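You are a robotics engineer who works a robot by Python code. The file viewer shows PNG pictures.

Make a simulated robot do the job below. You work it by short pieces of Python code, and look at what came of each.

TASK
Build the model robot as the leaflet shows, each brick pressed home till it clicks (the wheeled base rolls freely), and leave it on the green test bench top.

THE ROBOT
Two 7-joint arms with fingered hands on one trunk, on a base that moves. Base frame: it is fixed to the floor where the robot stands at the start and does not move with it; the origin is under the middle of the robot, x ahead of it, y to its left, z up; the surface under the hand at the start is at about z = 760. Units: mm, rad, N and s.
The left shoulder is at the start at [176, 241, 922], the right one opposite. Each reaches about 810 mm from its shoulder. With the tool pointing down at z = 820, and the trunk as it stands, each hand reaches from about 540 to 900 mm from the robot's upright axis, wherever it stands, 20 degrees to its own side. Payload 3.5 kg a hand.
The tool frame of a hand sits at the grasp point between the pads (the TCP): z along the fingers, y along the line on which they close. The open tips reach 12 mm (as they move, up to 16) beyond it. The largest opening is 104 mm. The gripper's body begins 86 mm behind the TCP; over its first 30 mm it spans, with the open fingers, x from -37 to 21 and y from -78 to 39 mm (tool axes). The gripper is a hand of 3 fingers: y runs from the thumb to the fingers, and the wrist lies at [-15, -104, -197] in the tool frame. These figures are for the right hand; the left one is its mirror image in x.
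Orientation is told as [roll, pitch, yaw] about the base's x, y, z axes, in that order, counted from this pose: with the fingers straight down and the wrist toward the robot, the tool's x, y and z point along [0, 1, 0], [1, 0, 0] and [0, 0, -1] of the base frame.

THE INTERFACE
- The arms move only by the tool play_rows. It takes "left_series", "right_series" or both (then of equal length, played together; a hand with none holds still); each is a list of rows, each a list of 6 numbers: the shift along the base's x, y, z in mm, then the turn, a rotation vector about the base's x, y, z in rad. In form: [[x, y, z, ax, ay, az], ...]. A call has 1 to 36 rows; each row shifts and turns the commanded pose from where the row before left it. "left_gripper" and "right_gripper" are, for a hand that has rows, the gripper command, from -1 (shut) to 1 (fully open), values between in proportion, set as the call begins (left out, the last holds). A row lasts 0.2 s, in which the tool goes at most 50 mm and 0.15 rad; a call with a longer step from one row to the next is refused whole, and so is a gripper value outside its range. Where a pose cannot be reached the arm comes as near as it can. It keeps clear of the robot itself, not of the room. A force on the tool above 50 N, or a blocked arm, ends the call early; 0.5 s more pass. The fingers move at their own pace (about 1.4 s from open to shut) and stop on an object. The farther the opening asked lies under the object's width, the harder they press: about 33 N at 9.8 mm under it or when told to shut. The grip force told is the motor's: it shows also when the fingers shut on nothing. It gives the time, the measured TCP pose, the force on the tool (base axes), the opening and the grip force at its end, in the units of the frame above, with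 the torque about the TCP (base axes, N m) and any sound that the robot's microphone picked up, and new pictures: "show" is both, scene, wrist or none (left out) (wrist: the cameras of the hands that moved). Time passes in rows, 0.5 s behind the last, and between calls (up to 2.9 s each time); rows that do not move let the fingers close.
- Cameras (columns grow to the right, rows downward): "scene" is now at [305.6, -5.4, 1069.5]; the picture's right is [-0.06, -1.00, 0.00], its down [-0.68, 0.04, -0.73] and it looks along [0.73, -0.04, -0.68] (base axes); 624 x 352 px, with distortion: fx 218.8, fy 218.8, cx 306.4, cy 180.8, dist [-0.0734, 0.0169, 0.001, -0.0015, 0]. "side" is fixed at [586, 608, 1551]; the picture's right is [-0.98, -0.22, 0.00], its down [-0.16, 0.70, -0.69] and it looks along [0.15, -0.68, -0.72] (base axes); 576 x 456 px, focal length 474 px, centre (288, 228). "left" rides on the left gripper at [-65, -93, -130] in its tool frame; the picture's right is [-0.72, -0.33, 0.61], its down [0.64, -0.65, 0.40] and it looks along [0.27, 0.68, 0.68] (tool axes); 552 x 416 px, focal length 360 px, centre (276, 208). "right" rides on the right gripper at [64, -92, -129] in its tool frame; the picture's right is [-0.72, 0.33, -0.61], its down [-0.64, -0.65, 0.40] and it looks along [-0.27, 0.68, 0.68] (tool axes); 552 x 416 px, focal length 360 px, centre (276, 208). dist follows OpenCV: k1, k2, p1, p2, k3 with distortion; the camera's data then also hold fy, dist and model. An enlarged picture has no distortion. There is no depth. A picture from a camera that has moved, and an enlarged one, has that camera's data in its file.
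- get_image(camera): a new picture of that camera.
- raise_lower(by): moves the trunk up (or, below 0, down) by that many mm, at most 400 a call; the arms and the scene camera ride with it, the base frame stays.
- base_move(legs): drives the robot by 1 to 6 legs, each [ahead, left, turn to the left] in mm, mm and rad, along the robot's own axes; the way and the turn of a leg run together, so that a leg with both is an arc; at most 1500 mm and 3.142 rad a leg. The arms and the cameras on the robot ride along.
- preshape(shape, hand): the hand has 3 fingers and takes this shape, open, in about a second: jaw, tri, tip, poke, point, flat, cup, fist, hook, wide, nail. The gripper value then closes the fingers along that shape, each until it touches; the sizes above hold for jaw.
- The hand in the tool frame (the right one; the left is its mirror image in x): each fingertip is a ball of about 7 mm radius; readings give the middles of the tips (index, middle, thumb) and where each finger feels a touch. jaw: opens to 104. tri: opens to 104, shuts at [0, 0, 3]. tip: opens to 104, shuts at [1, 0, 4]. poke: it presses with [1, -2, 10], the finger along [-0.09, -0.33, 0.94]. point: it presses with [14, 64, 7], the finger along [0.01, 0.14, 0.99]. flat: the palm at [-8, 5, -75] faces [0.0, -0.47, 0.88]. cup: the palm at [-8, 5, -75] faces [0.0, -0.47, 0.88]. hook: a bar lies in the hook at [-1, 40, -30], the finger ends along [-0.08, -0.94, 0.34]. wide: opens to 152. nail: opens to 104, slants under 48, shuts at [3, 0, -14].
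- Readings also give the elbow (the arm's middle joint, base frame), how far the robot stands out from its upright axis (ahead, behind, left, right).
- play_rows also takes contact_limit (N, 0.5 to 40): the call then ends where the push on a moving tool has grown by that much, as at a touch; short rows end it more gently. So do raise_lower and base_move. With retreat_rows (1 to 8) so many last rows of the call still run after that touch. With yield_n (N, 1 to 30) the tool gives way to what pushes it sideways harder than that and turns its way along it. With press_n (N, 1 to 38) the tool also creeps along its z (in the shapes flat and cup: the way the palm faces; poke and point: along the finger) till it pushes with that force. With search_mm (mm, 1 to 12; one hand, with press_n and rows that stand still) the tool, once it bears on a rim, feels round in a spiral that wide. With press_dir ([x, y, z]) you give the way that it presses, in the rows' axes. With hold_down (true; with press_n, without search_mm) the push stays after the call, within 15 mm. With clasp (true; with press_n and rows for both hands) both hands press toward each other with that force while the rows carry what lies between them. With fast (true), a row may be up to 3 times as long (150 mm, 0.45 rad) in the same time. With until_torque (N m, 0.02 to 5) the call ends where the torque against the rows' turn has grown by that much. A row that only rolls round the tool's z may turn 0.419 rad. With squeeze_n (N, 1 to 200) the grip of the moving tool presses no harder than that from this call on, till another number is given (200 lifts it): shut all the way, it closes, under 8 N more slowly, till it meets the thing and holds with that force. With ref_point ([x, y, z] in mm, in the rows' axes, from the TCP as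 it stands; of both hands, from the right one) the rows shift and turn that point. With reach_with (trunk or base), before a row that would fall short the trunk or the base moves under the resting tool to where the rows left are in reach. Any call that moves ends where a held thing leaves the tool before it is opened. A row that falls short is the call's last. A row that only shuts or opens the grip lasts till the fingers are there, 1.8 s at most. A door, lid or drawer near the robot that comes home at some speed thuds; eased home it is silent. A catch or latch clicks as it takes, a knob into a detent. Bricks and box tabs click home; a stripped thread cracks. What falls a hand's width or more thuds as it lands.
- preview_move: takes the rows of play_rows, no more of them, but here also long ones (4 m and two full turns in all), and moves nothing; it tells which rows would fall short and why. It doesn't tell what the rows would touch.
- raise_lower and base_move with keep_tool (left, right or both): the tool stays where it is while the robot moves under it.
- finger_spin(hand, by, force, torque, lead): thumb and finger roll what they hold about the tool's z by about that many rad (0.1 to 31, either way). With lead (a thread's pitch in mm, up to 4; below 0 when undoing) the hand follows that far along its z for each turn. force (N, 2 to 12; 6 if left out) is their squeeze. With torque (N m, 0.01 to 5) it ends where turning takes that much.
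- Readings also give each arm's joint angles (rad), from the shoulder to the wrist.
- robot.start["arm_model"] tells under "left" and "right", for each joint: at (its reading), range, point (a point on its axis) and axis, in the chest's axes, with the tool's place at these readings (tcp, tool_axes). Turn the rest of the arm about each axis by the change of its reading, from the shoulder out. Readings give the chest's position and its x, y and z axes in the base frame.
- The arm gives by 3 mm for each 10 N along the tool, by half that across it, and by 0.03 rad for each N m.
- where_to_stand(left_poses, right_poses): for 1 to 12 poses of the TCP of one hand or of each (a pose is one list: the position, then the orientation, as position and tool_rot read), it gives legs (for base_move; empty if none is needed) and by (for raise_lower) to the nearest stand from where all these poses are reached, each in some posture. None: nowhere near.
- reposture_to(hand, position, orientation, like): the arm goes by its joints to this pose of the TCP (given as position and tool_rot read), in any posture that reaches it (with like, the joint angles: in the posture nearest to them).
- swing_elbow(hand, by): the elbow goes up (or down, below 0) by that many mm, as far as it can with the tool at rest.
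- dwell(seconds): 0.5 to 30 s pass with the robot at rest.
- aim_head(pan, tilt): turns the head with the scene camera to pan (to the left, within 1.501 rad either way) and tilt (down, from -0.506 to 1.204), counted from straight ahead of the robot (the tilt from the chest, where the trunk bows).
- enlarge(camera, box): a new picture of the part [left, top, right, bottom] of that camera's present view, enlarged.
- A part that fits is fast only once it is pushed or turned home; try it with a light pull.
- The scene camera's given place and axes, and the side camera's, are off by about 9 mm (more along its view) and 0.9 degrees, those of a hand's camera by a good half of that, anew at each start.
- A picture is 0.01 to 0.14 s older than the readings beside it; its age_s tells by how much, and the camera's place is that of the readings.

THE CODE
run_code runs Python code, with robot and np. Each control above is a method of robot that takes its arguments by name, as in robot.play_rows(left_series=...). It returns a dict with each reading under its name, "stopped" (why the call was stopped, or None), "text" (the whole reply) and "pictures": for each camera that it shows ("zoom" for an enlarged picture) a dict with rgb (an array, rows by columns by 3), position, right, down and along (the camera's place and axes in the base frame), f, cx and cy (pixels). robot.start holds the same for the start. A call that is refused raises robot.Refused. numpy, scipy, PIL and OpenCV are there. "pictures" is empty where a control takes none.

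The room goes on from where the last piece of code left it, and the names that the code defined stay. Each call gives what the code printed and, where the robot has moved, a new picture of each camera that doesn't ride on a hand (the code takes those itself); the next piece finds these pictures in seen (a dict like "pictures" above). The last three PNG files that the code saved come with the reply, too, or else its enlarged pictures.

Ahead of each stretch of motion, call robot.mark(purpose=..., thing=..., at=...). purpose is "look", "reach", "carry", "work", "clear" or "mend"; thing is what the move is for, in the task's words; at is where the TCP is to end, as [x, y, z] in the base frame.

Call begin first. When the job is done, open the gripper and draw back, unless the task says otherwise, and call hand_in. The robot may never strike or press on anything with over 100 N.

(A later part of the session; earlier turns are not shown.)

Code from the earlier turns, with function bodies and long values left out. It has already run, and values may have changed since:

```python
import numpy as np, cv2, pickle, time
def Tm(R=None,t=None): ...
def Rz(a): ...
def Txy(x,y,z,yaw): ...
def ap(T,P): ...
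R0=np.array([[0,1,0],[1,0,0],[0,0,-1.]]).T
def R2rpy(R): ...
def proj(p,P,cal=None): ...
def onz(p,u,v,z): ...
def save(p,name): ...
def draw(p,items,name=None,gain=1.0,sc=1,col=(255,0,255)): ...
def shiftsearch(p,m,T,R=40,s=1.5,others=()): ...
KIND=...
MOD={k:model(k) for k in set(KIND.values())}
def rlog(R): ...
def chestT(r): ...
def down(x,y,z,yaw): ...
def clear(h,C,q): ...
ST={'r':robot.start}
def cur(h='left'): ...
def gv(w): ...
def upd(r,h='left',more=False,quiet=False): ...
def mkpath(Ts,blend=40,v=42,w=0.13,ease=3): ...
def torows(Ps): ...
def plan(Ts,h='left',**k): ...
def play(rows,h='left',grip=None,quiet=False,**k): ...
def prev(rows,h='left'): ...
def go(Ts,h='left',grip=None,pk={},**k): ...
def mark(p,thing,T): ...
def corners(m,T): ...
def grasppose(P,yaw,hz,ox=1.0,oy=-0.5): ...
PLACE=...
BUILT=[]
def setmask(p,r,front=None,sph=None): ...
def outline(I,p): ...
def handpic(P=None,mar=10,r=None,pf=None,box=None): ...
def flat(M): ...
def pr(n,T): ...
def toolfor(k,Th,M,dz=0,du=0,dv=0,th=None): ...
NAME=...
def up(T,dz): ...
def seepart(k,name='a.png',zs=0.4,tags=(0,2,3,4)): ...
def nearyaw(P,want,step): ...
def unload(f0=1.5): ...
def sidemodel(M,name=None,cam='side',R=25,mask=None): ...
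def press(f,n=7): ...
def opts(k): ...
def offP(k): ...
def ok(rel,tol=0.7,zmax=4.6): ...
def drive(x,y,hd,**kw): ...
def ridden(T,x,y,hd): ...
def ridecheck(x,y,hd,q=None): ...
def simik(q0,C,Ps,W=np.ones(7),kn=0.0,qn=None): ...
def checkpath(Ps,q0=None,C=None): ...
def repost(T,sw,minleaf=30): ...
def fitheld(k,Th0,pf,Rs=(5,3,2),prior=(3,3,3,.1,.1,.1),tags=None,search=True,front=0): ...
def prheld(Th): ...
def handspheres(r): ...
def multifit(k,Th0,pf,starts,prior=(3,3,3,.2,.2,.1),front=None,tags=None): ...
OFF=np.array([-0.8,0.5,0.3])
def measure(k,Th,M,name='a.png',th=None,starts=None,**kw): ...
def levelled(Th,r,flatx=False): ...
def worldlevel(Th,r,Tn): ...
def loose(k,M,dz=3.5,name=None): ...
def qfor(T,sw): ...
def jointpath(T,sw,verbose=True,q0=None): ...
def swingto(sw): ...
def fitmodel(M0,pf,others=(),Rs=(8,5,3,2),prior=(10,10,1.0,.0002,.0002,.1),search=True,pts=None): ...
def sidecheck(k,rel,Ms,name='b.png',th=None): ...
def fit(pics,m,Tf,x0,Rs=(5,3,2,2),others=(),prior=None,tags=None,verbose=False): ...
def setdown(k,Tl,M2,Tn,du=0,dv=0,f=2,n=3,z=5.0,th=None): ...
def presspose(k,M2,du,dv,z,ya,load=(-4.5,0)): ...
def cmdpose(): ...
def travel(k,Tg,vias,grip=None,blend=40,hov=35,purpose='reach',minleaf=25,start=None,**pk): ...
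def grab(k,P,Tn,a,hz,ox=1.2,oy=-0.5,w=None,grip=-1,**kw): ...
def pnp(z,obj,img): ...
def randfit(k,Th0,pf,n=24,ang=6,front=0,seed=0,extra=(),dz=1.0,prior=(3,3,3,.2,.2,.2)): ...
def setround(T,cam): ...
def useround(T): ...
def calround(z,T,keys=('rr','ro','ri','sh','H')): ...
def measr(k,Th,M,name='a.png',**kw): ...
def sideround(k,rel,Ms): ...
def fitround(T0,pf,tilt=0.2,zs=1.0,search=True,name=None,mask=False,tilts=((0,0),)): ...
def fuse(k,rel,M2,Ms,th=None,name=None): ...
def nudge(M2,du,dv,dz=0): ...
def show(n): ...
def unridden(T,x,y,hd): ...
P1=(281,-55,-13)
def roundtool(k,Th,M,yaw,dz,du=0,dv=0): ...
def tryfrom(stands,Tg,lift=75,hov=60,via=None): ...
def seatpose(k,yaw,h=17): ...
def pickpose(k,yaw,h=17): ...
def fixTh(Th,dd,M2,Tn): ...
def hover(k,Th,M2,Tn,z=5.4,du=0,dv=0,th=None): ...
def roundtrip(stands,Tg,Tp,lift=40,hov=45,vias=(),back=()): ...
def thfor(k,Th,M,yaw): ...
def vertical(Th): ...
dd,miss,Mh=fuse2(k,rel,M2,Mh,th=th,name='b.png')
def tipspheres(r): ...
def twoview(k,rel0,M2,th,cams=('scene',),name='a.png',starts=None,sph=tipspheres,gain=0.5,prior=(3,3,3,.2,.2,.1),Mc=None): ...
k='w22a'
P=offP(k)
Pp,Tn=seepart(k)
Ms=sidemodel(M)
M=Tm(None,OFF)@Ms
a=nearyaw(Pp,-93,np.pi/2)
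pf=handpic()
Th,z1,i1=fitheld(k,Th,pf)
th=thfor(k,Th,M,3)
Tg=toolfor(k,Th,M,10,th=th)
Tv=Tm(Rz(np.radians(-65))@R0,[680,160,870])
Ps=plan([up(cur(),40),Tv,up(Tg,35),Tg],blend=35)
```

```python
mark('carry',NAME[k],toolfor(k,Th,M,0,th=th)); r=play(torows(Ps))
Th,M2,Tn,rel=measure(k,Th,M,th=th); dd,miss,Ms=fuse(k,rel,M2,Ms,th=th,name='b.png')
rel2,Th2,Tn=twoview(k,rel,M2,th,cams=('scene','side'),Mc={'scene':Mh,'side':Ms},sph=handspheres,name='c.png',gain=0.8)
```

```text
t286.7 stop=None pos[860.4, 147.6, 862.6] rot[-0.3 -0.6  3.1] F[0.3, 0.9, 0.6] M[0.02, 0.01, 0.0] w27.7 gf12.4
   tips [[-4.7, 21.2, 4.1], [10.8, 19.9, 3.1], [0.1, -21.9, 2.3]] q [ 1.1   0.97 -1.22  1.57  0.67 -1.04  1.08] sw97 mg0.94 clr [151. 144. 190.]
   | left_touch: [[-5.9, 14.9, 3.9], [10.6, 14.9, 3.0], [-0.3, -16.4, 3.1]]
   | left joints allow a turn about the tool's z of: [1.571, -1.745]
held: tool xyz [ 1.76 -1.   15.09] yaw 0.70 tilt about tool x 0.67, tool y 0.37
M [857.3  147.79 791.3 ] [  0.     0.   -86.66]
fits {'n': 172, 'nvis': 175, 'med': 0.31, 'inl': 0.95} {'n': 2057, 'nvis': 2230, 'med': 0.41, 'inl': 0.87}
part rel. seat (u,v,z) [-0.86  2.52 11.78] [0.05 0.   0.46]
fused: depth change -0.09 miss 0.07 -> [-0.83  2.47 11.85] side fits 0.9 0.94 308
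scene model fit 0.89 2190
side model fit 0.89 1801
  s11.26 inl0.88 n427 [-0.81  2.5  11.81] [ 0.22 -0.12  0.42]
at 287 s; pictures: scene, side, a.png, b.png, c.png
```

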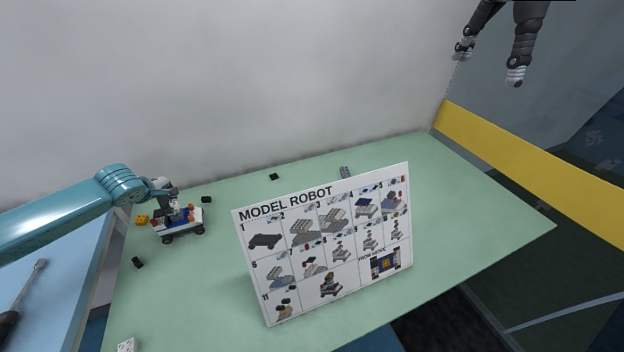

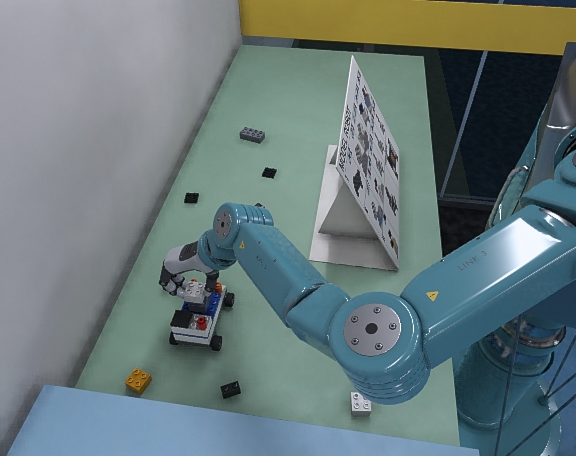

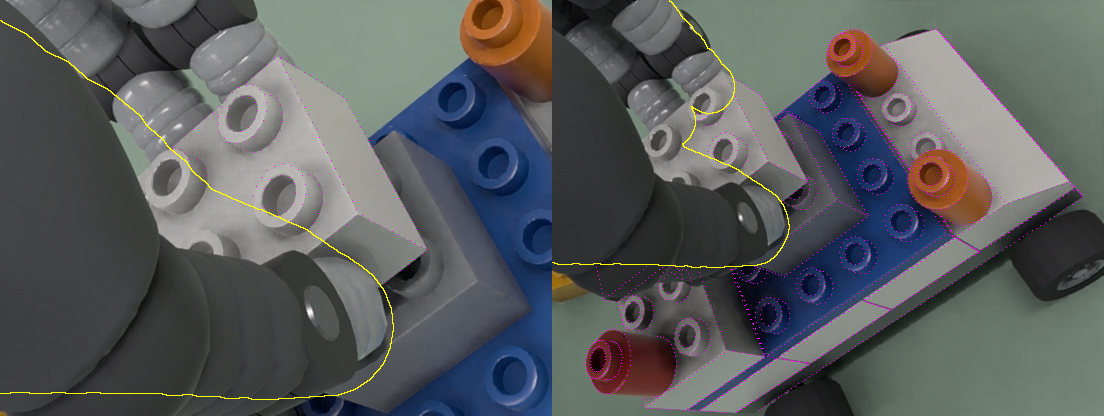

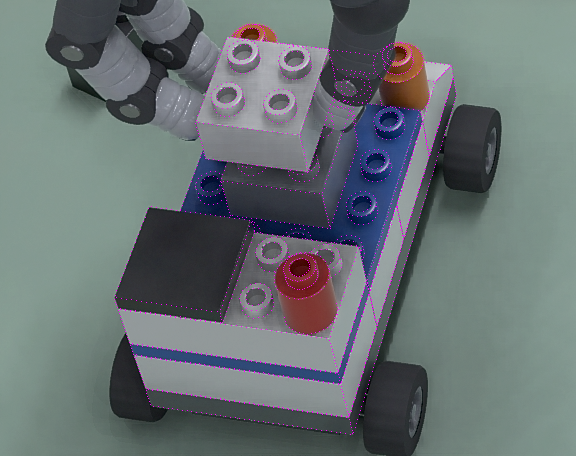

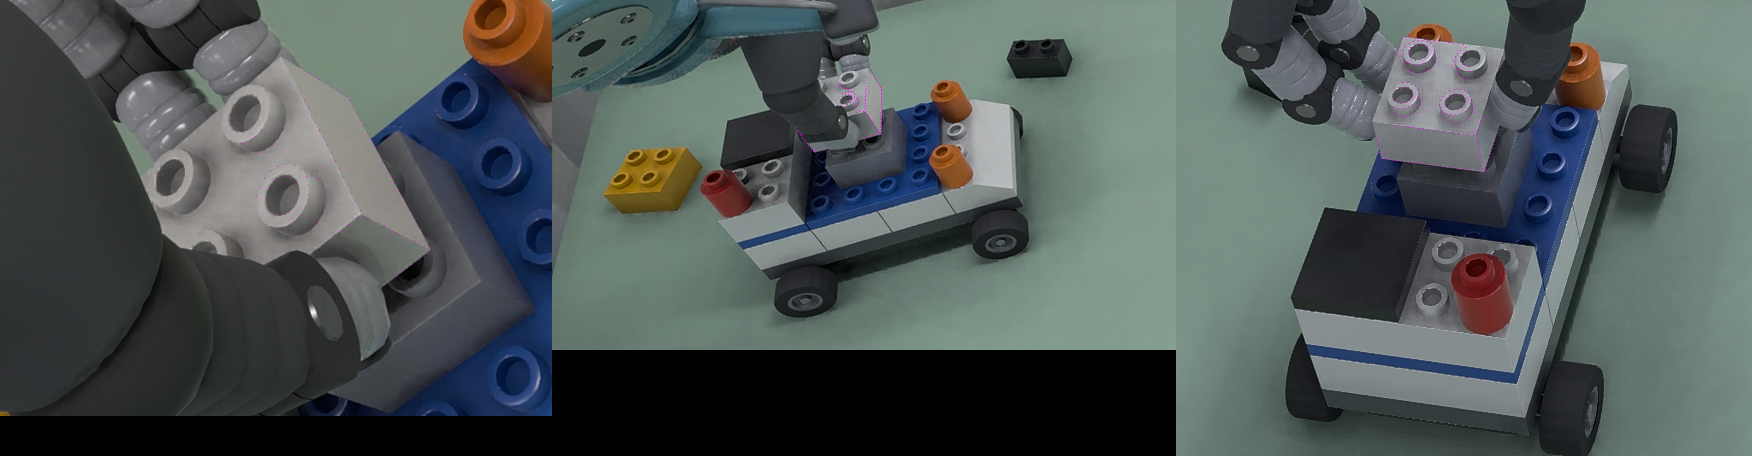

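```python
def meas3(k,Th,M2,th,**kw):
    global Ms
    Th,M2,Tn,rel=measure(k,Th,M2,th=th,**kw); dd,miss,Ms=fuse(k,rel,M2,Ms,th=th)
    if miss<0.35 and np.linalg.norm(dd)<2: rel=rel.copy(); rel[:3,3]+=dd; Th=fixTh(Th,dd,M2,Tn)
    return Th,M2,Tn,rel
def land(k,Th,M2,Tn,th,f=4):
    hover(k,Th,M2,Tn,5.9,th=th); Th,M2,Tn,rel=meas3(k,Th,M2,th)
    mark('work',NAME[k],toolfor(k,Th,M2,0,th=th)); e=rel[:2,3]; yw=np.arctan2(rel[1,0],rel[0,0])
    rows=[nudge(M2,-e[0]*0.85,-e[1]*0.85,0)+np.r_[0,0,0,0,0,-yw]] if np.linalg.norm(e)>0.3 else []
    if np.linalg.norm(e)>0.8: play(rows,quiet=True); rows=[]
    play(rows+[[0]*6]*4,press_n=f,press_dir=[0,0,-1]); return meas3(k,Th,M2,th)
Th,M2,Tn,rel=land(k,Th,M2,Tn,th)
if ok(rel,0.55,3.85):
    r=press(18,8); Th,M2,Tn,rel=meas3(k,Tm(None,[0,0,-1.5])@Th,M2,th,starts=[(0,0,0),(1.5,0,0),(-1.5,0,0),(0,3,0),(0,-3,0)])
```

```text
t288.2 stop=None pos[857.9, 145.1, 856.2] rot[-0.3 -0.9  2.5] F[1.5, 1.0, -0.6] M[0.0, -0.03, 0.03] w27.7 gf12.0
   tips [[-4.7, 21.2, 4.1], [10.8, 19.9, 3.1], [-0.7, -21.3, 2.8]] q [ 1.09  0.97 -1.22  1.57  0.66 -1.03  1.08] sw96 mg0.94 clr [149. 148. 189.]
   | left_touch: [[-6.0, 15.4, 3.8], [10.6, 14.8, 3.1], [0.1, -16.2, 2.9]]
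   | left joints allow a turn about the tool's z of: [1.571, -1.745]
held: tool xyz [ 1.79 -0.8  15.13] yaw 0.62 tilt about tool x 0.42, tool y 0.36
M [857.57 147.29 792.3 ] [ 1.000e-02  0.000e+00 -8.666e+01]
fits {'n': 158, 'nvis': 168, 'med': 0.28, 'inl': 0.94} {'n': 1946, 'nvis': 2145, 'med': 0.45, 'inl': 0.87}
part rel. seat (u,v,z) [ 0.12 -0.18  3.9 ] [ 0.46  0.05 -0.23]
fused: depth change -0.12 miss 0.05 -> [ 0.16 -0.25  3.99] side fits 0.89 0.96 310
t289.3 stop=None pos[858.2, 145.6, 854.9] rot[-0.3 -1.   2.5] F[2.3, -0.2, 3.9] M[0.02, -0.01, -0.03] w27.7 gf12.0
   tips [[-4.7, 21.2, 4.1], [10.8, 19.9, 3.1], [-0.7, -21.3, 2.8]] q [ 1.08  0.97 -1.22  1.57  0.65 -1.02  1.08] sw96 mg0.94 clr [150. 148. 188.]
   | left_mean force: [2.24, 0.27, 2.69]
   | left_touch: [[-5.6, 16.3, 3.9], [10.8, 16.0, 2.9], [1.1, -15.9, 3.7]]
   | left joints allow a turn about the tool's z of: [1.571, -1.745]
held: tool xyz [ 1.84 -0.56 14.79] yaw 0.67 tilt about tool x 0.41, tool y 0.73
M [857.5  148.15 791.72] [  0.     0.   -86.68]
fits {'n': 157, 'nvis': 168, 'med': 0.28, 'inl': 0.94} {'n': 1949, 'nvis': 2141, 'med': 0.41, 'inl': 0.88}
part rel. seat (u,v,z) [ 0.13 -0.02  3.47] [ 0.61  0.4  -0.14]
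fused: depth change -0.10 miss 0.02 -> [ 0.17 -0.07  3.55] side fits 0.89 0.95 307
t291.2 stop=None pos[859.6, 145.3, 845.8] rot[-0.5 -1.3  2.4] F[-0.9, -1.1, 14.5] M[0.04, 0.02, 0.01] w29.2 gf11.6
   tips [[-5.6, 20.2, 2.5], [10.8, 19.9, 3.1], [-0.7, -21.3, 2.8]] q [ 1.07  0.96 -1.22  1.55  0.64 -1.    1.09] sw96 mg0.97 clr [151. 147. 186.]
   | left_mean force: [0.34, -0.01, 12.13]
   | left_touch: [[-5.2, 15.3, 3.0], [10.7, 15.0, 3.2], [0.1, -15.3, 3.2]]
   | left joints allow a turn about the tool's z of: [1.571, -1.745]
   | heard: click
held: tool xyz [ 2.08 -0.74  9.92] yaw 0.66 tilt about tool x 2.13, tool y 0.56
M [858.39 146.72 792.09] [  0.    0.  -86.7]
fits {'n': 86, 'nvis': 89, 'med': 0.24, 'inl': 0.97} {'n': 1901, 'nvis': 2089, 'med': 0.4, 'inl': 0.87}
part rel. seat (u,v,z) [-0.17  0.38 -0.67] [-0.79  0.07 -0.2 ]
fused: depth change -1.10 miss 0.15 -> [ 0.23 -0.26  0.13] side fits 0.89 0.94 301
at 291 s; pictures: scene, side, a.png
```

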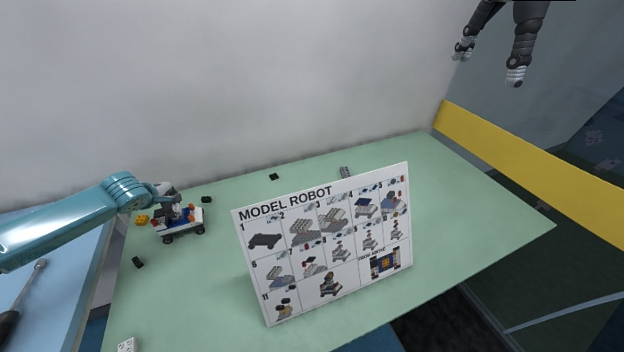

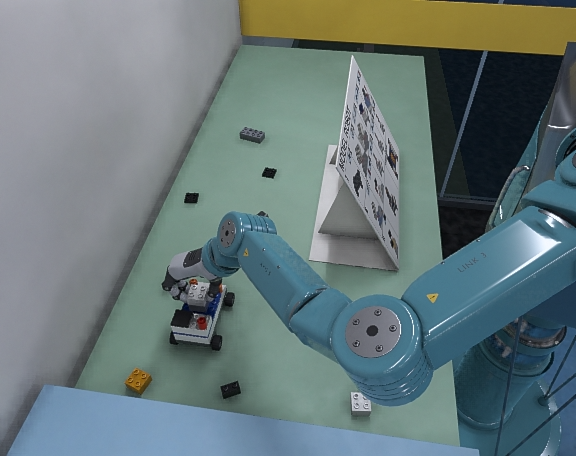

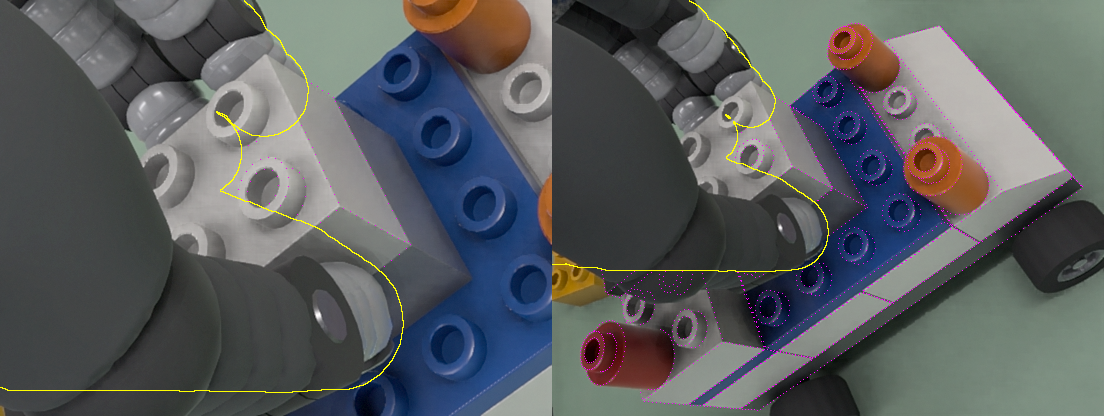

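```python
BUILT.append('w22a'); M=flat(M2)
for kk,yw,yp in (('k22a',-93,-87),('k22a',-93,3),('k22a',-3,3),('k22b',-79,-87),('k22b',-79,3)):
    P=offP(kk); a=nearyaw(P,yw,np.pi/2); Tg=grasppose(P,a,-4,0.5); print(kk,'yaw',np.degrees(a).round(),'put',yp)
    roundtrip([(298,-110,-30),(298,-140,-30),(298,-190,-33),(298,-150,-42)],Tg,seatpose('k22a',yp,0),lift=60,hov=45)
```

```text
k22a yaw -93.0 put -87
[ 298 -110  -30] TCP [985. -83. 906.] 
   out  min leaf 43 wall 42 blue 260 joint margin 0.76; end [43.0, 172.8, 329.7, 0.8, 105.9] maxdq 0.18
   back min leaf 52 wall 138 blue 147 joint margin 0.43; end [228.0, 138.1, 146.9, 0.4, 63.6] maxdq 0.16
[ 298 -140  -30] TCP [ 985. -113.  906.] 
   out  min leaf 45 wall 44 blue 274 joint margin 0.84; end [44.9, 172.8, 328.2, 0.9, 103.1] maxdq 0.18
   back min leaf 53 wall 138 blue 147 joint margin 0.36; end [216.4, 138.1, 146.9, 0.4, 60.9] maxdq 0.15
[ 298 -190  -33] TCP [ 986. -199.  906.] 
   out  min leaf 47 wall 49 blue 315 joint margin 0.81; end [46.9, 172.9, 332.3, 1.1, 96.1] maxdq 0.17
   back min leaf 53 wall 138 blue 147 joint margin 0.16; end [191.9, 138.1, 146.9, 0.2, 51.7] maxdq 0.17
[ 298 -150  -42] TCP [ 976. -266.  906.] 
   out  min leaf 68 wall 65 blue 334 joint margin 0.80; end [67.9, 172.9, 333.6, 1.1, 91.0] maxdq 0.17
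   back min leaf 73 wall 138 blue 147 joint margin 0.12; end [183.7, 138.2, 146.9, 0.1, 48.1] maxdq 0.21
k22a yaw -93.0 put 3
[ 298 -110  -30] TCP [985. -83. 906.] 
   out  min leaf 43 wall 42 blue 260 joint margin 0.76; end [43.0, 172.8, 329.7, 0.8, 105.9] maxdq 0.18
   back min leaf 51 wall 147 blue 187 joint margin 0.28; end [149.9, 147.2, 187.5, 0.4, 61.6] maxdq 0.22
[ 298 -140  -30] TCP [ 985. -113.  906.] 
   out  min leaf 45 wall 44 blue 274 joint margin 0.84; end [44.9, 172.8, 328.2, 0.9, 103.1] maxdq 0.18
   back min leaf 53 wall 147 blue 187 joint margin 0.30; end [149.9, 147.2, 187.5, 0.4, 58.2] maxdq 0.20
[ 298 -190  -33] TCP [ 986. -199.  906.] 
   out  min leaf 47 wall 49 blue 315 joint margin 0.81; end [46.9, 172.9, 332.3, 1.1, 96.1] maxdq 0.17
   back min leaf 53 wall 147 blue 187 joint margin 0.33; end [149.9, 147.2, 187.5, 0.5, 53.5] maxdq 0.17
[ 298 -150  -42] TCP [ 976. -266.  906.] 
   out  min leaf 68 wall 65 blue 334 joint margin 0.80; end [67.9, 172.9, 333.6, 1.1, 91.0] maxdq 0.17
   back min leaf 63 wall 147 blue 187 joint margin 0.23; end [149.9, 147.3, 187.4, 0.4, 50.7] maxdq 0.20
k22a yaw -3.0 put 3
[ 298 -110  -30] TCP [985. -83. 906.] 
   out  min leaf -4 wall 44 blue 260 joint margin 0.46; end [-3.6, 191.4, 352.6, 0.6, 113.0] maxdq 0.12
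   back min leaf 2 wall 147 blue 187 joint margin 0.25; end [149.9, 147.2, 187.5, 0.4, 60.6] maxdq 0.16
[ 298 -140  -30] TCP [ 985. -113.  906.] 
   out  min leaf -3 wall 46 blue 275 joint margin 0.44; end [-2.7, 191.4, 351.5, 0.6, 111.9] maxdq 0.11
   back min leaf 3 wall 147 blue 187 joint margin 0.25; end [149.9, 147.2, 187.5, 0.4, 56.3] maxdq 0.15
[ 298 -190  -33] TCP [ 986. -199.  906.] 
   out  min leaf 5 wall 55 blue 320 joint margin 0.43; end [5.4, 191.4, 351.8, 0.6, 107.9] maxdq 0.13
   back min leaf 10 wall 147 blue 187 joint margin 0.22; end [149.9, 147.2, 187.5, 0.5, 46.6] maxdq 0.16
[ 298 -150  -42] TCP [ 976. -266.  906.] 
   out  min leaf 21 wall 72 blue 346 joint margin 0.38; end [20.9, 191.4, 356.9, 0.6, 105.6] maxdq 0.19
   back min leaf 26 wall 147 blue 187 joint margin 0.13; end [149.9, 147.3, 187.4, 0.4, 38.7] maxdq 0.16
k22b yaw -79.0 put -87
[ 298 -110  -30] TCP [985. -83. 906.] 
   out  min leaf 54 wall 26 blue 254 joint margin -7.03; end [71.0, 543.8, 253.7, -7.0, -83.8] maxdq 7.07
   back min leaf 100 wall 280 blue 46 joint margin -26.59; end [228.0, 543.8, 45.8, -19.6, 125.0] maxdq 20.14
[ 298 -140  -30] TCP [ 985. -113.  906.] 
   out  min leaf 48 wall 26 blue 275 joint margin -0.15; end [47.6, 41.7, 394.6, 0.0, -64.9] maxdq 0.47
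   back min leaf 60 wall 44 blue 146 joint margin -1.26; end [134.8, 156.5, 146.3, -1.2, -69.8] maxdq 0.16
[ 298 -190  -33] TCP [ 986. -199.  906.] 
   out  min leaf 42 wall 26 blue 315 joint margin 0.37; end [41.5, 25.6, 371.7, 0.4, 104.8] maxdq 0.28
   back min leaf 49 wall 26 blue 147 joint margin 0.10; end [192.2, 138.1, 146.9, 0.1, 48.4] maxdq 0.17
[ 298 -150  -42] TCP [ 976. -266.  906.] 
   out  min leaf 70 wall 26 blue 322 joint margin 0.73; end [70.5, 25.6, 326.8, 0.7, 93.4] maxdq 0.31
   back min leaf 78 wall 26 blue 147 joint margin -0.06; end [184.0, 138.2, 146.9, -0.1, 39.8] maxdq 0.18
k22b yaw -79.0 put 3
[ 298 -110  -30] TCP [985. -83. 906.] 
   out  min leaf 54 wall 26 blue 254 joint margin -7.03; end [71.0, 543.8, 253.7, -7.0, -83.8] maxdq 7.07
   back min leaf 7 wall 286 blue 50 joint margin -57.75; end [228.0, 543.8, 49.7, -55.7, -45.5] maxdq 52.20
[ 298 -140  -30] TCP [ 985. -113.  906.] 
   out  min leaf 48 wall 26 blue 275 joint margin -0.15; end [47.6, 41.7, 394.6, 0.0, -64.9] maxdq 0.47
   back min leaf 61 wall 44 blue 187 joint margin -1.86; end [135.3, 165.6, 186.6, -1.8, -61.0] maxdq 0.22
[ 298 -190  -33] TCP [ 986. -199.  906.] 
   out  min leaf 42 wall 26 blue 315 joint margin 0.37; end [41.5, 25.6, 371.7, 0.4, 104.8] maxdq 0.28
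   back min leaf 50 wall 26 blue 187 joint margin 0.43; end [149.9, 147.2, 187.5, 0.5, 53.7] maxdq 0.26
[ 298 -150  -42] TCP [ 976. -266.  906.] 
   out  min leaf 70 wall 26 blue 322 joint margin 0.73; end [70.5, 25.6, 326.8, 0.7, 93.4] maxdq 0.31
   back min leaf 78 wall 26 blue 187 joint margin 0.33; end [149.9, 147.3, 187.4, 0.4, 54.5] maxdq 0.32
at 291 s; pictures: none, as the robot has not moved
```

```python
def simtrip(legs,q0=None,T0=None,verbose=True):
    """legs: lists of poses (arm) or stands (drive); poses after 'for' a stand are given as they will be after that drive"""
    r=ST['r']; C=chestT(r); q=np.array(r['left_joint angles'] if q0 is None else q0); T=cur() if T0 is None else T0; X,Y,Hd=r['robot x, y, heading']
    for i,L in enumerate(legs):
        if isinstance(L,tuple):
            out=[]
            for s in np.linspace(0,1,11):
                B=Txy(X+s*(L[0]-X),Y+s*(L[1]-Y),0,Hd+s*(np.radians(L[2])-Hd))@np.linalg.inv(Txy(X,Y,0,Hd)); out.append(clear('left',B@C,q))
            C=B@C; T=B@T; X,Y,Hd=L[0],L[1],np.radians(L[2]); print('   drive',L,'clr',np.min(out,0).round(0),'TCP',T[:3,3].round(0))
        else:
            L=[(Txy(X,Y,0,Hd)@np.linalg.inv(Txy(p[1][0],p[1][1],0,np.radians(p[1][2])))@p[0] if isinstance(p,tuple) else (up(T,p) if np.isscalar(p) else p)) for p in L]
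            Ps=mkpath([T]+L); print('   arm to',L[-1][:3,3].round(0),checkpath(Ps,q0=q,C=C)); q=simik(q,C,Ps)[-1]; T=L[-1]
    print('   q',q.round(2)); return q
def D(x,y,z,yaw): return down(x,y,z,np.radians(yaw))
P=offP('k22a'); a=nearyaw(P,-93,np.pi/2); Tg=grasppose(P,a,-4,0.5); Tp=seatpose('k22a',-87,0)
for A_ in [(298,-120,-32),(298,-130,-37),(298,-100,-35)]:
    print(A_); simtrip([[60,(D(890,-200,890,-85),A_)],A_,[up(Tg,80),Tg],[110,up(Tp,45),Tp]])
    print('  with a drive back'); simtrip([[60,(D(890,-200,890,-85),A_)],A_,[up(Tg,80),Tg],[60,(up(seatpose('k22a',3,0),55),P1)],P1,[seatpose('k22a',3,0)]])
```

```text
(298, -120, -32)
   arm to [793.  37. 890.] min leaf 121 wall 147 blue 191 joint margin 0.83; end [125.5, 240.7, 220.7, 1.0, 97.9] maxdq 0.18
   drive (298, -120, -32) clr [ 92. 132. 221.] TCP [ 890. -200.  890.]
   arm to [ 843. -314.  755.] min leaf 50 wall 136 blue 286 joint margin 0.86; end [49.9, 172.8, 325.4, 0.9, 104.0] maxdq 0.10
   arm to [858. 147. 855.] min leaf 58 wall 138 blue 147 joint margin 0.34; end [217.8, 138.1, 146.9, 0.3, 59.0] maxdq 0.17
   q [ 0.9   1.67 -1.4   1.51  2.52 -0.85 -1.68]
  with a drive back
   arm to [793.  37. 890.] min leaf 121 wall 147 blue 191 joint margin 0.83; end [125.5, 240.7, 220.7, 1.0, 97.9] maxdq 0.18
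   drive (298, -120, -32) clr [ 92. 132. 221.] TCP [ 890. -200.  890.]
   arm to [ 843. -314.  755.] min leaf 50 wall 136 blue 286 joint margin 0.86; end [49.9, 172.8, 325.4, 0.9, 104.0] maxdq 0.10
   arm to [ 910. -117.  910.] min leaf 58 wall 114 blue 260 joint margin 0.55; end [122.0, 113.9, 260.7, 0.5, 97.7] maxdq 0.23
   drive (281, -55, -13) clr [119. 114. 211.] TCP [858. 147. 910.]
   arm to [858. 147. 855.] min leaf 146 wall 147 blue 188 joint margin 0.57; end [149.9, 147.1, 187.6, 0.6, 95.7] maxdq 0.06
   q [ 0.99  1.05 -1.21  1.88  0.56 -1.17  1.25]
(298, -130, -37)
   arm to [778.  98. 890.] min leaf 136 wall 147 blue 190 joint margin 0.80; end [171.1, 248.8, 204.2, 0.9, 93.0] maxdq 0.18
   drive (298, -130, -37) clr [101. 132. 204.] TCP [ 890. -200.  890.]
   arm to [ 843. -314.  755.] min leaf 59 wall 136 blue 296 joint margin 0.87; end [59.3, 172.9, 323.8, 1.0, 98.8] maxdq 0.10
   arm to [858. 147. 855.] min leaf 66 wall 138 blue 147 joint margin 0.18; end [200.3, 138.1, 146.9, 0.2, 51.4] maxdq 0.19
   q [ 1.01  1.79 -1.63  1.5   2.68 -0.84 -1.84]
  with a drive back
   arm to [778.  98. 890.] min leaf 136 wall 147 blue 190 joint margin 0.80; end [171.1, 248.8, 204.2, 0.9, 93.0] maxdq 0.18
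   drive (298, -130, -37) clr [101. 132. 204.] TCP [ 890. -200.  890.]
   arm to [ 843. -314.  755.] min leaf 59 wall 136 blue 296 joint margin 0.87; end [59.3, 172.9, 323.8, 1.0, 98.8] maxdq 0.10
   arm to [ 908. -181.  910.] min leaf 65 wall 121 blue 285 joint margin 0.55; end [114.1, 121.0, 286.5, 0.5, 98.0] maxdq 0.21
   drive (281, -55, -13) clr [114. 117. 211.] TCP [858. 147. 910.]
   arm to [858. 147. 855.] min leaf 146 wall 147 blue 188 joint margin 0.57; end [149.9, 147.1, 187.6, 0.6, 96.1] maxdq 0.06
   q [ 0.98  1.05 -1.2   1.88  0.56 -1.17  1.25]
(298, -100, -35)
   arm to [794.  49. 890.] min leaf 124 wall 147 blue 190 joint margin 0.83; end [131.4, 237.3, 223.0, 1.0, 97.0] maxdq 0.18
   drive (298, -100, -35) clr [ 95. 132. 223.] TCP [ 890. -200.  890.]
   arm to [ 843. -314.  755.] min leaf 58 wall 136 blue 285 joint margin 0.89; end [58.3, 172.9, 323.1, 0.9, 103.2] maxdq 0.10
   arm to [858. 147. 855.] min leaf 65 wall 138 blue 147 joint margin 0.30; end [216.5, 138.1, 146.9, 0.3, 56.3] maxdq 0.18
   q [ 0.94  1.72 -1.49  1.57  2.56 -0.79 -1.69]
  with a drive back
   arm to [794.  49. 890.] min leaf 124 wall 147 blue 190 joint margin 0.83; end [131.4, 237.3, 223.0, 1.0, 97.0] maxdq 0.18
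   drive (298, -100, -35) clr [ 95. 132. 223.] TCP [ 890. -200.  890.]
   arm to [ 843. -314.  755.] min leaf 58 wall 136 blue 285 joint margin 0.89; end [58.3, 172.9, 323.1, 0.9, 103.2] maxdq 0.10
   arm to [ 909. -129.  910.] min leaf 65 wall 116 blue 262 joint margin 0.55; end [119.2, 115.9, 262.8, 0.5, 97.7] maxdq 0.22
   drive (281, -55, -13) clr [119. 115. 211.] TCP [858. 147. 910.]
   arm to [858. 147. 855.] min leaf 146 wall 147 blue 188 joint margin 0.57; end [149.9, 147.1, 187.6, 0.6, 95.7] maxdq 0.06
   q [ 0.99  1.05 -1.21  1.88  0.56 -1.17  1.25]
at 291 s; pictures: none, as the robot has not moved
```

```python
A_=(297,-122,-35); W_=(205,-60,-13)
mark('clear',NAME['w22a'],up(cur(),60)); unload(); play([[0]*6]*1,grip=gv(46),squeeze_n=200,quiet=True)
k='k22a'; Tr=unridden(D(890,-200,895,-85),*A_); Ps=plan([up(cur(),58),Tr],blend=25); print(checkpath(Ps),prev(torows(Ps)))
mark('reach',NAME[k],Tg); play(torows(Ps))
upd(robot.preshape(shape='nail',hand='left'),quiet=True)
print(ridecheck(*A_)); drive(*A_)
Tg=grasppose(P,a,-1.3,0.5,-1)
r=travel(k,Tg,[up(Tg,85)],grip=gv(42),hov=32)
Pp,Tn=seepart(k)
```

```text
t292.0 stop=None pos[858.1, 145.9, 846.7] rot[-0.3 -0.9  2.5] F[1.6, -0.3, 2.6] M[0.0, 0.01, 0.02] w28.5 gf12.1
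   tips [[-5.6, 20.2, 2.5], [10.8, 19.9, 3.1], [-0.7, -21.3, 2.8]] q [ 1.07  0.96 -1.22  1.56  0.64 -1.01  1.09] sw96 mg0.96 clr [151. 148. 186.]
   | left_touch: [[-5.9, 15.6, 2.7], [10.8, 15.5, 2.9], [-0.6, -14.7, 3.0]]
   | left joints allow a turn about the tool's z of: [1.571, -1.745]
min leaf 131 wall 149 blue 189 joint margin 0.82; end [149.9, 241.5, 225.0, 0.9, 95.9] maxdq 0.18 every row is in reach
t296.4 stop=None pos[789.1, 69.8, 894.5] rot[  0.2  -0.3 -64.6] F[0.4, -0.7, -0.4] M[-0.02, 0.02, -0.01] w45.9 gf0.1
   tips [[-6.3, 30.5, 4.4], [11.5, 29.7, 4.1], [0.5, -31.3, 2.9]] q [ 1.17  1.03 -1.22  1.6   1.56 -0.86 -0.43] sw96 mg0.91 clr [150. 242. 223.]
   | left joints allow a turn about the tool's z of: [1.745, -3.316]
[ 99. 131. 224.]
leg [110. -15.] -0.355
t299.2 stop=None pos[891.8, -201.1, 894.3] rot[  0.1  -0.3 -84.8] F[-0.7, -0.4, 0.3] M[0.03, 0.01, -0.01] w93.7 gf0.0
   tips [[0.0, 58.1, 1.8], [8.8, -3.8, -47.8], [0.0, -59.6, 2.2]] q [ 1.17  1.03 -1.22  1.61  1.56 -0.86 -0.43] sw96 mg0.91 clr [140. 130. 288.]
   | t: 299.2
   | trunk travel left (down, up): [-303.0, 451.0]
   | robot x, y, heading: [296.2, -117.3, -0.611]
   | stands out: [582.0, 240.0, 555.0, 514.0]
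   | chest position: [335.7, -147.7, 1208.9]
   | chest axes: [[0.8112, -0.5713, -0.1249], [0.5758, 0.8176, 0.0002], [0.102, -0.0721, 0.9922]]
   | head pan, tilt: [-0.058, 0.745]
min leaf 69 wall 134 blue 290 joint margin 0.92; end [69.3, 171.8, 323.3, 1.0, 101.3] maxdq 0.10
t302.0 stop=None pos[842.3, -316.7, 788.8] rot[ -0.3   0.1 -92.7] F[0.6, -0.1, 0.4] M[0.02, 0.01, -0.01] w42.9 gf0.1
   tips [[-1.0, 27.9, -13.7], [8.8, -3.8, -47.8], [-1.2, -28.6, -14.9]] q [ 1.09  0.61 -1.31  1.28  1.45 -0.74 -0.52] sw102 mg1.01 clr [ 68. 172. 323.]
   | left joints allow a turn about the tool's z of: [0.873, -2.793]
k22a seen [ 843.9 -312.6  759.1] d [ 0.1  1.1 -0. ] dyaw 0.1 {'n': 161, 'nvis': 195, 'med': 0.48, 'inl': 0.85}
at 302 s; pictures: scene, side, a.png
```

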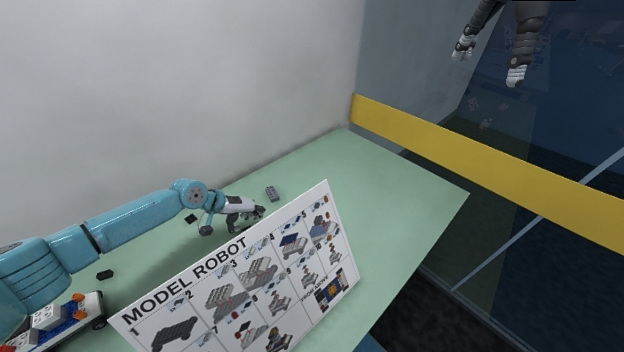

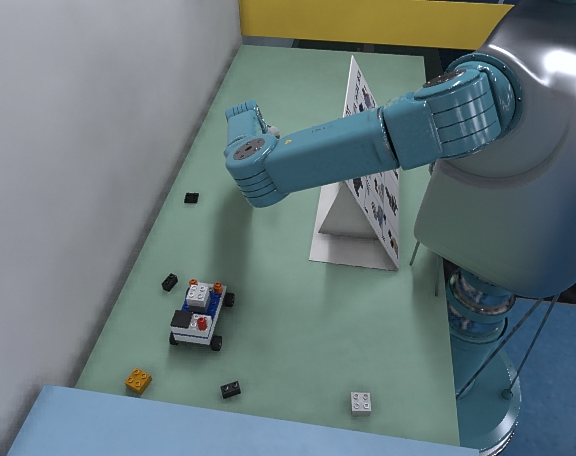

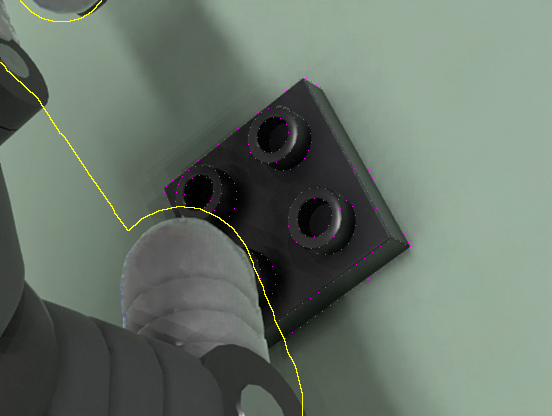

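```python
def nailpick(k,Pp,Tn,yaw,ox=0.7):
    a=nearyaw(Pp,yaw,np.pi/2); Tg=grasppose(Pp,a,-1.0,ox,-1.0); mark('reach',NAME[k],Tg)
    play(torows(mkpath([Tn,Tg],v=14,ease=2)),quiet=True)
    pf=handpic(); m=MOD[KIND[k]]; T0=Txy(Pp[0],Pp[1],Pp[2],a); z=handpic(corners(m,T0),mar=14,pf=pf); setmask(z,ST['r'],sph=tipspheres(ST['r'])+[(np.array([8,-34,-100.]),23),(np.array([6,-36,-72.]),17)])
    d,s=shiftsearch(z,m,T0,R=35); c=ap(T0,[0,0,m['h']]); T0[:3,3]+=onz(z,*(proj(z,c)+d),c[2])-c
    x,info=fit([z],m,lambda v:T0@Txy(*v),np.zeros(4),Rs=(6,4,2),prior=[5,5,1.0,.05]); Th=np.linalg.inv(pf['tool'])@T0@Txy(*x); prheld(Th); print(info)
    e=np.array([Th[0,3]-ox,Th[1,3]+1.0,0]) if info['inl']>0.75 else np.zeros(3); e=np.clip(e,-2.5,2.5); dw=pf['tool'][:3,:3]@e
    play([[dw[0],dw[1],0,0,0,0]]+[[0]*6]*3,press_n=3,press_dir=[0,0,-1],quiet=True)
    play([[0]*6]*2,grip=-1,squeeze_n=6,press_n=3,press_dir=[0,0,-1])
    Th=Tm(None,[ox-Th[0,3],-0.6-Th[1,3],-5.6-Th[2,3]])@Th
    pf=handpic(); Th,z1,i1=fitheld(k,Th,pf); prheld(Th); print(i1); save(outline(draw(z1,[(m,pf['tool']@Th)],gain=0.6),z1),'a.png'); return Th
Th=nailpick(k,Pp,Tn,-93)
```

```text
held: tool xyz [0.56 0.03 0.36] yaw -0.22 tilt about tool x -0.14, tool y -0.49
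{'n': 248, 'nvis': 278, 'med': 0.4737024693534724, 'inl': 0.875}
t306.4 stop=None pos[843.2, -312.4, 753.6] rot[  0.5   0.2 -92.6] F[0.5, 2.0, 4.1] M[0.08, 0.03, 0.01] w26.2 gf6.0
   tips [[-1.9, 19.6, -13.2], [8.9, -2.9, -54.9], [-2.3, -23.6, -14.7]] q [ 1.03  0.57 -1.31  1.19  1.46 -0.69 -0.61] sw102 mg0.98 clr [ 55. 174. 319.]
   | left_mean force: [-0.05, 1.87, 4.02]
   | left_touch: [[-0.2, 15.0, -9.7], -, [-0.2, -16.3, -8.7]]
   | left joints allow a turn about the tool's z of: [0.698, -2.618]
held: tool xyz [ 0.41 -1.03 -4.75] yaw -0.19 tilt about tool x 0.15, tool y -0.25
{'n': 160, 'nvis': 188, 'med': 0.3340956374192876, 'inl': 0.88125}
at 306 s; pictures: scene, side, a.png
```

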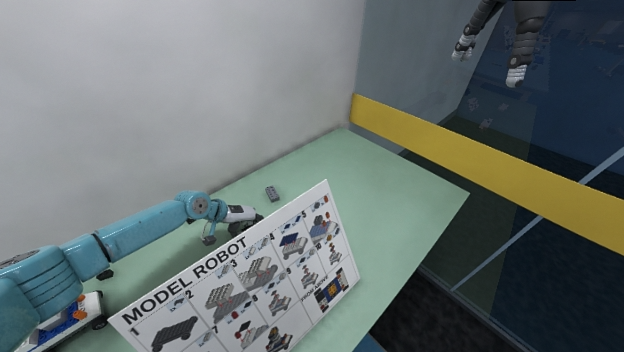

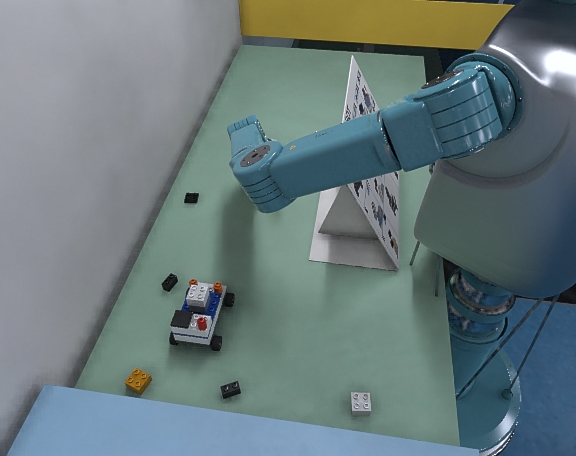

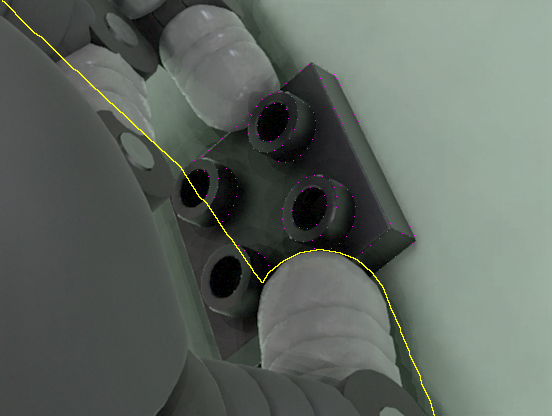

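```python
Ms=sidemodel(M); M=Tm(None,OFF)@Ms
th=thfor(k,Th,M,3); Tg=toolfor(k,vertical(Th),M,12,th=th); print(th,Tg[:3,3],np.degrees(R2rpy(Tg[:3,:3])))
Tr=unridden(up(Tg,45)@Tm(None,[0,-25,0]),*W_); T1=up(cur(),19); Ps=mkpath([T1,up(T1,50),Tr],blend=35,v=38)
rows=[[0,0,5,0,0,0],[0,0,6,0,0,0],[0,0,8,0,0,0]]+torows(Ps); print(Tr[:3,3],checkpath([cur()]+Ps),prev(rows),len(rows))
q=simik(ST['r']['left_joint angles'],chestT(ST['r']),[cur()]+Ps)[-1]; rc=ridecheck(*W_,q=q); print(rc)
if rc.min()>30 and prev(rows).startswith('every'):
    mark('carry',NAME[k],toolfor(k,Th,M,0,th=th)); r=play(rows)
    if r['stopped'] is None and r['left_grip_width']>22:
        drive(*W_); go([up(Tg,22),Tg],blend=15,v=22)
        Th,M2,Tn,rel=measure(k,Th,M,th=th,starts=[(0,0,0),(1.5,0,0),(0,0,5),(0,0,-5),(0,0,10),(0,0,-10),(1.5,0,5),(1.5,0,-5)])
```

```text
side M [859.68 148.45 791.3 ] [  0.     0.   -86.63]
{'n': 2380, 'nvis': 2490, 'med': 0.49, 'inl': 0.86}
1.5707963267948966 [859.93107439 148.6101228  862.85122213] [0.        0.        3.5563866]
[ 958.16642167 -161.60144801  907.85122213] min leaf 64 wall 69 blue 279 joint margin 0.75; end [145.9, 69.1, 281.1, 0.8, 100.1] maxdq 0.19 every row is in reach 17
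[117.  69. 208.]
t310.3 stop=None pos[956.2, -163.1, 906.1] rot[ -0.1  -0.3 -18.6] F[-0.5, 0.0, -0.1] M[0.03, -0.01, 0.01] w25.1 gf6.3
   tips [[-2.2, 19.7, -13.4], [9.0, -1.5, -58.7], [-1.8, -23.5, -14.1]] q [ 1.08  1.01 -1.1   1.76  0.69 -1.22  1.07] sw101 mg0.75 clr [144.  70. 277.]
   | left_touch: [[0.9, 14.9, -7.7], -, [1.1, -16.3, -7.4]]
   | left joints allow a turn about the tool's z of: [2.094, -2.094]
leg [-108.   15.] 0.384
t312.2 stop=None pos[832.1, 144.3, 906.1] rot[ 0.  -0.2  3.1] F[-0.4, -0.6, 1.4] M[-0.03, 0.01, 0.0] w25.1 gf5.8
   tips [[-1.5, 19.9, -13.0], [9.3, -1.7, -59.3], [-1.7, -21.8, -14.6]] q [ 1.08  1.01 -1.1   1.76  0.7  -1.22  1.06] sw101 mg0.75 clr [126. 174. 210.]
   | t: 312.2
   | left_touch: [[0.7, 14.8, -8.0], -, [1.6, -15.9, -7.6]]
   | trunk travel left (down, up): [-303.0, 451.0]
   | robot x, y, heading: [208.4, -60.3, -0.233]
   | stands out: [622.0, 240.0, 556.0, 513.0]
   | chest position: [250.1, -73.6, 1208.8]
   | chest axes: [[0.965, -0.2309, -0.1246], [0.2326, 0.9726, -0.0003], [0.1212, -0.0287, 0.9922]]
   | head pan, tilt: [-0.058, 0.745]
t313.6 stop=None pos[861.5, 148.2, 862.5] rot[-0.1  0.   3.6] F[-0.2, -0.2, 0.0] M[0.01, 0.0, -0.01] w25.1 gf5.8
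   tips [[-1.5, 19.9, -13.0], [9.3, -1.7, -59.3], [-1.7, -21.8, -14.6]] q [ 1.04  0.92 -1.11  1.56  0.65 -1.1   1.02] sw102 mg0.91 clr [149. 146. 190.]
   | left_touch: [[1.7, 14.9, -7.4], -, [1.8, -16.1, -7.1]]
   | left joints allow a turn about the tool's z of: [1.571, -1.745]
held: tool xyz [ 1.85 -0.09 -3.1 ] yaw -0.72 tilt about tool x -0.02, tool y 13.55
M [857.95 148.35 792.1 ] [ -0.     0.   -86.64]
fits {'n': 171, 'nvis': 186, 'med': 0.4, 'inl': 0.93} {'n': 1891, 'nvis': 2104, 'med': 0.44, 'inl': 0.88}
part rel. seat (u,v,z) [-0.82  2.77 10.51] [-0.03 13.47 -0.46]
at 314 s; pictures: scene, side, a.png
```

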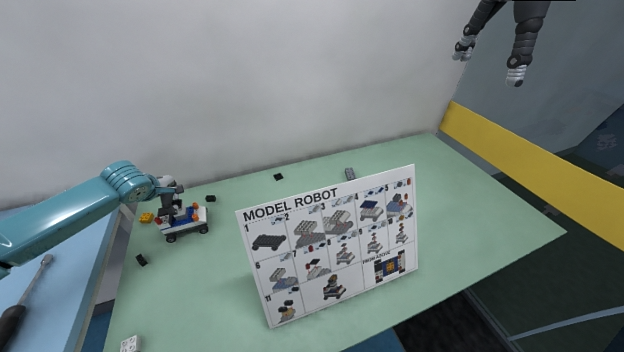

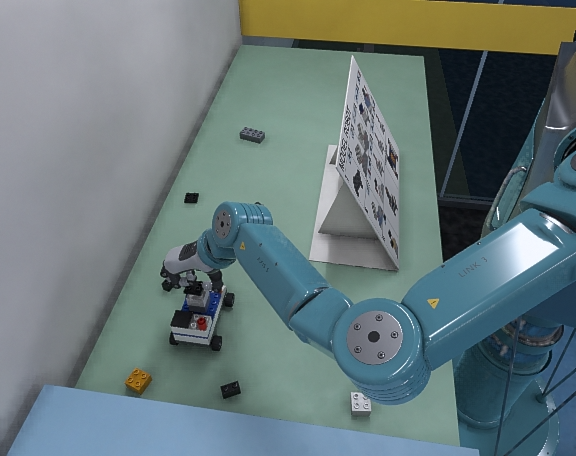

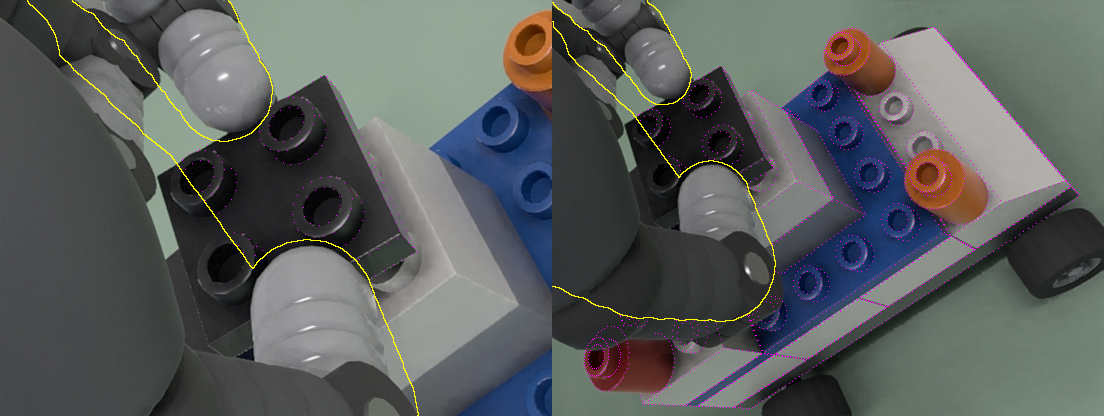

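```python
def look3(k,rel0,M2,th,starts=None,cams=('side',),sph=tipspheres,name='a.png'):
    T0=M2@Tm(None,PLACE[k])@rel0@Txy(0,0,0,th); M2=fitmodel(M2,handpic(),[(MOD[KIND[k]],T0)])[0]; pr('M',M2)
    rel,Th,Tn=twoview(k,rel0,M2,th,cams=cams,Mc={'scene':Mh,'side':Ms},starts=starts,sph=sph,name=name); prheld(Th); return Th,M2,Tn,rel
Th,M2,Tn,rel=look3(k,rel,M2,th,starts=[(0,0,0,0,0),(0,0,1,0,0),(0,0,0,0,-3),(0,0,0,0,3)])
Tl=worldlevel(Th,ST['r'],Tn); pr('levelled rel',np.linalg.inv(M2@Tm(None,PLACE[k]))@Tn@Tl@Txy(0,0,0,-th))
```

```text
M [857.93 148.35 792.12] [ -0.     0.   -86.66]
side model fit 0.87 1886
  s6.97 inl0.85 n442 [-0.41  2.04 11.35] [-0.41 13.51 -0.44]
  s6.96 inl0.85 n441 [-0.41  2.03 11.35] [-0.44 13.53 -0.43]
  s6.96 inl0.85 n441 [-0.41  2.03 11.35] [-0.42 13.52 -0.44]
  s6.94 inl0.85 n440 [-0.4   2.05 11.35] [-0.37 13.47 -0.47]
held: tool xyz [ 1.44 -0.83 -3.97] yaw -0.72 tilt about tool x 0.35, tool y 13.60
levelled rel [ 0.35  2.05 11.51] [-0.24 -0.   -0.45]
at 314 s; pictures: a.png
```

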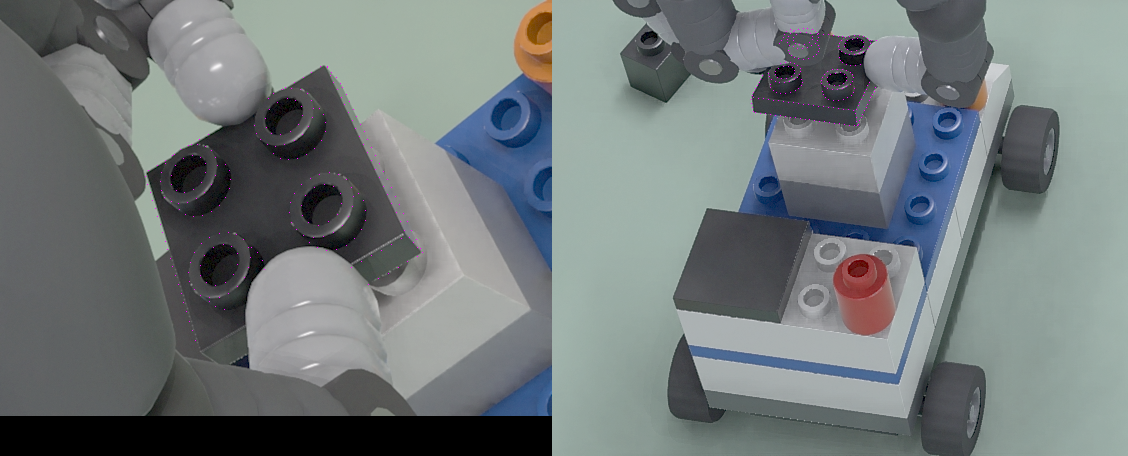

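```python
Tv_=vertical(Tl); Tg=toolfor(k,Tv_,M2,9.3,du=0.55,th=th); d=np.r_[(Tg-Tn)[:3,3],rlog(Tg[:3,:3]@Tn[:3,:3].T)]; print(d.round(3))
mark('carry',NAME[k],toolfor(k,Tv_,M2,3.6,th=th))
play([np.r_[d[:2]*0.7,d[2]*0.3,0,0,d[5]],np.r_[d[:2]*0.3,d[2]*0.7,0,0,0]])
r0=rel.copy(); r0[:3,3]=[-0.2,0,9.1]
Th,M2,Tn,rel=look3(k,r0,M2,th,starts=[(0,0,0,0,0),(0,0,1,0,0),(0,0,-1,0,0),(0,1,0,0,0),(0,-1,0,0,0),(0,0,0,0,-3)])
Tl=worldlevel(Th,ST['r'],Tn); lev=np.linalg.inv(M2@Tm(None,PLACE[k]))@Tn@Tl@Txy(0,0,0,-th); pr('levelled rel',lev)
```

```text
[-2.034e+00 -3.080e-01 -2.213e+00  1.000e-03  2.000e-03  8.000e-03]
t314.3 stop=None pos[857.9, 146.3, 860.9] rot[ 0.  -0.2  4.1] F[0.2, -0.2, -0.7] M[0.0, 0.03, -0.04] w25.1 gf5.4
   tips [[-1.5, 19.9, -13.0], [9.3, -1.7, -59.3], [-1.7, -21.8, -14.6]] q [ 1.04  0.92 -1.11  1.57  0.64 -1.1   1.03] sw102 mg0.91 clr [148. 148. 189.]
   | left_touch: [[2.2, 14.7, -7.7], -, [1.5, -15.9, -7.5]]
   | left joints allow a turn about the tool's z of: [1.571, -1.745]
M [857.11 147.61 791.84] [ -0.     0.   -86.66]
side model fit 0.88 1875
  s6.84 inl0.86 n433 [-0.76 -0.06  9.67] [-0.41 13.54  0.15]
  s6.83 inl0.86 n430 [-0.77 -0.05  9.67] [-0.39 13.56  0.16]
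  s6.81 inl0.85 n430 [-0.77 -0.05  9.67] [-0.39 13.55  0.15]
  s6.80 inl0.85 n429 [-0.77 -0.05  9.67] [-0.38 13.56  0.15]
held: tool xyz [ 1.46 -0.8  -3.93] yaw -0.66 tilt about tool x 0.45, tool y 13.56
levelled rel [ 0.09 -0.05  9.86] [-0.25 -0.01  0.12]
at 314 s; pictures: scene, side, a.png
```

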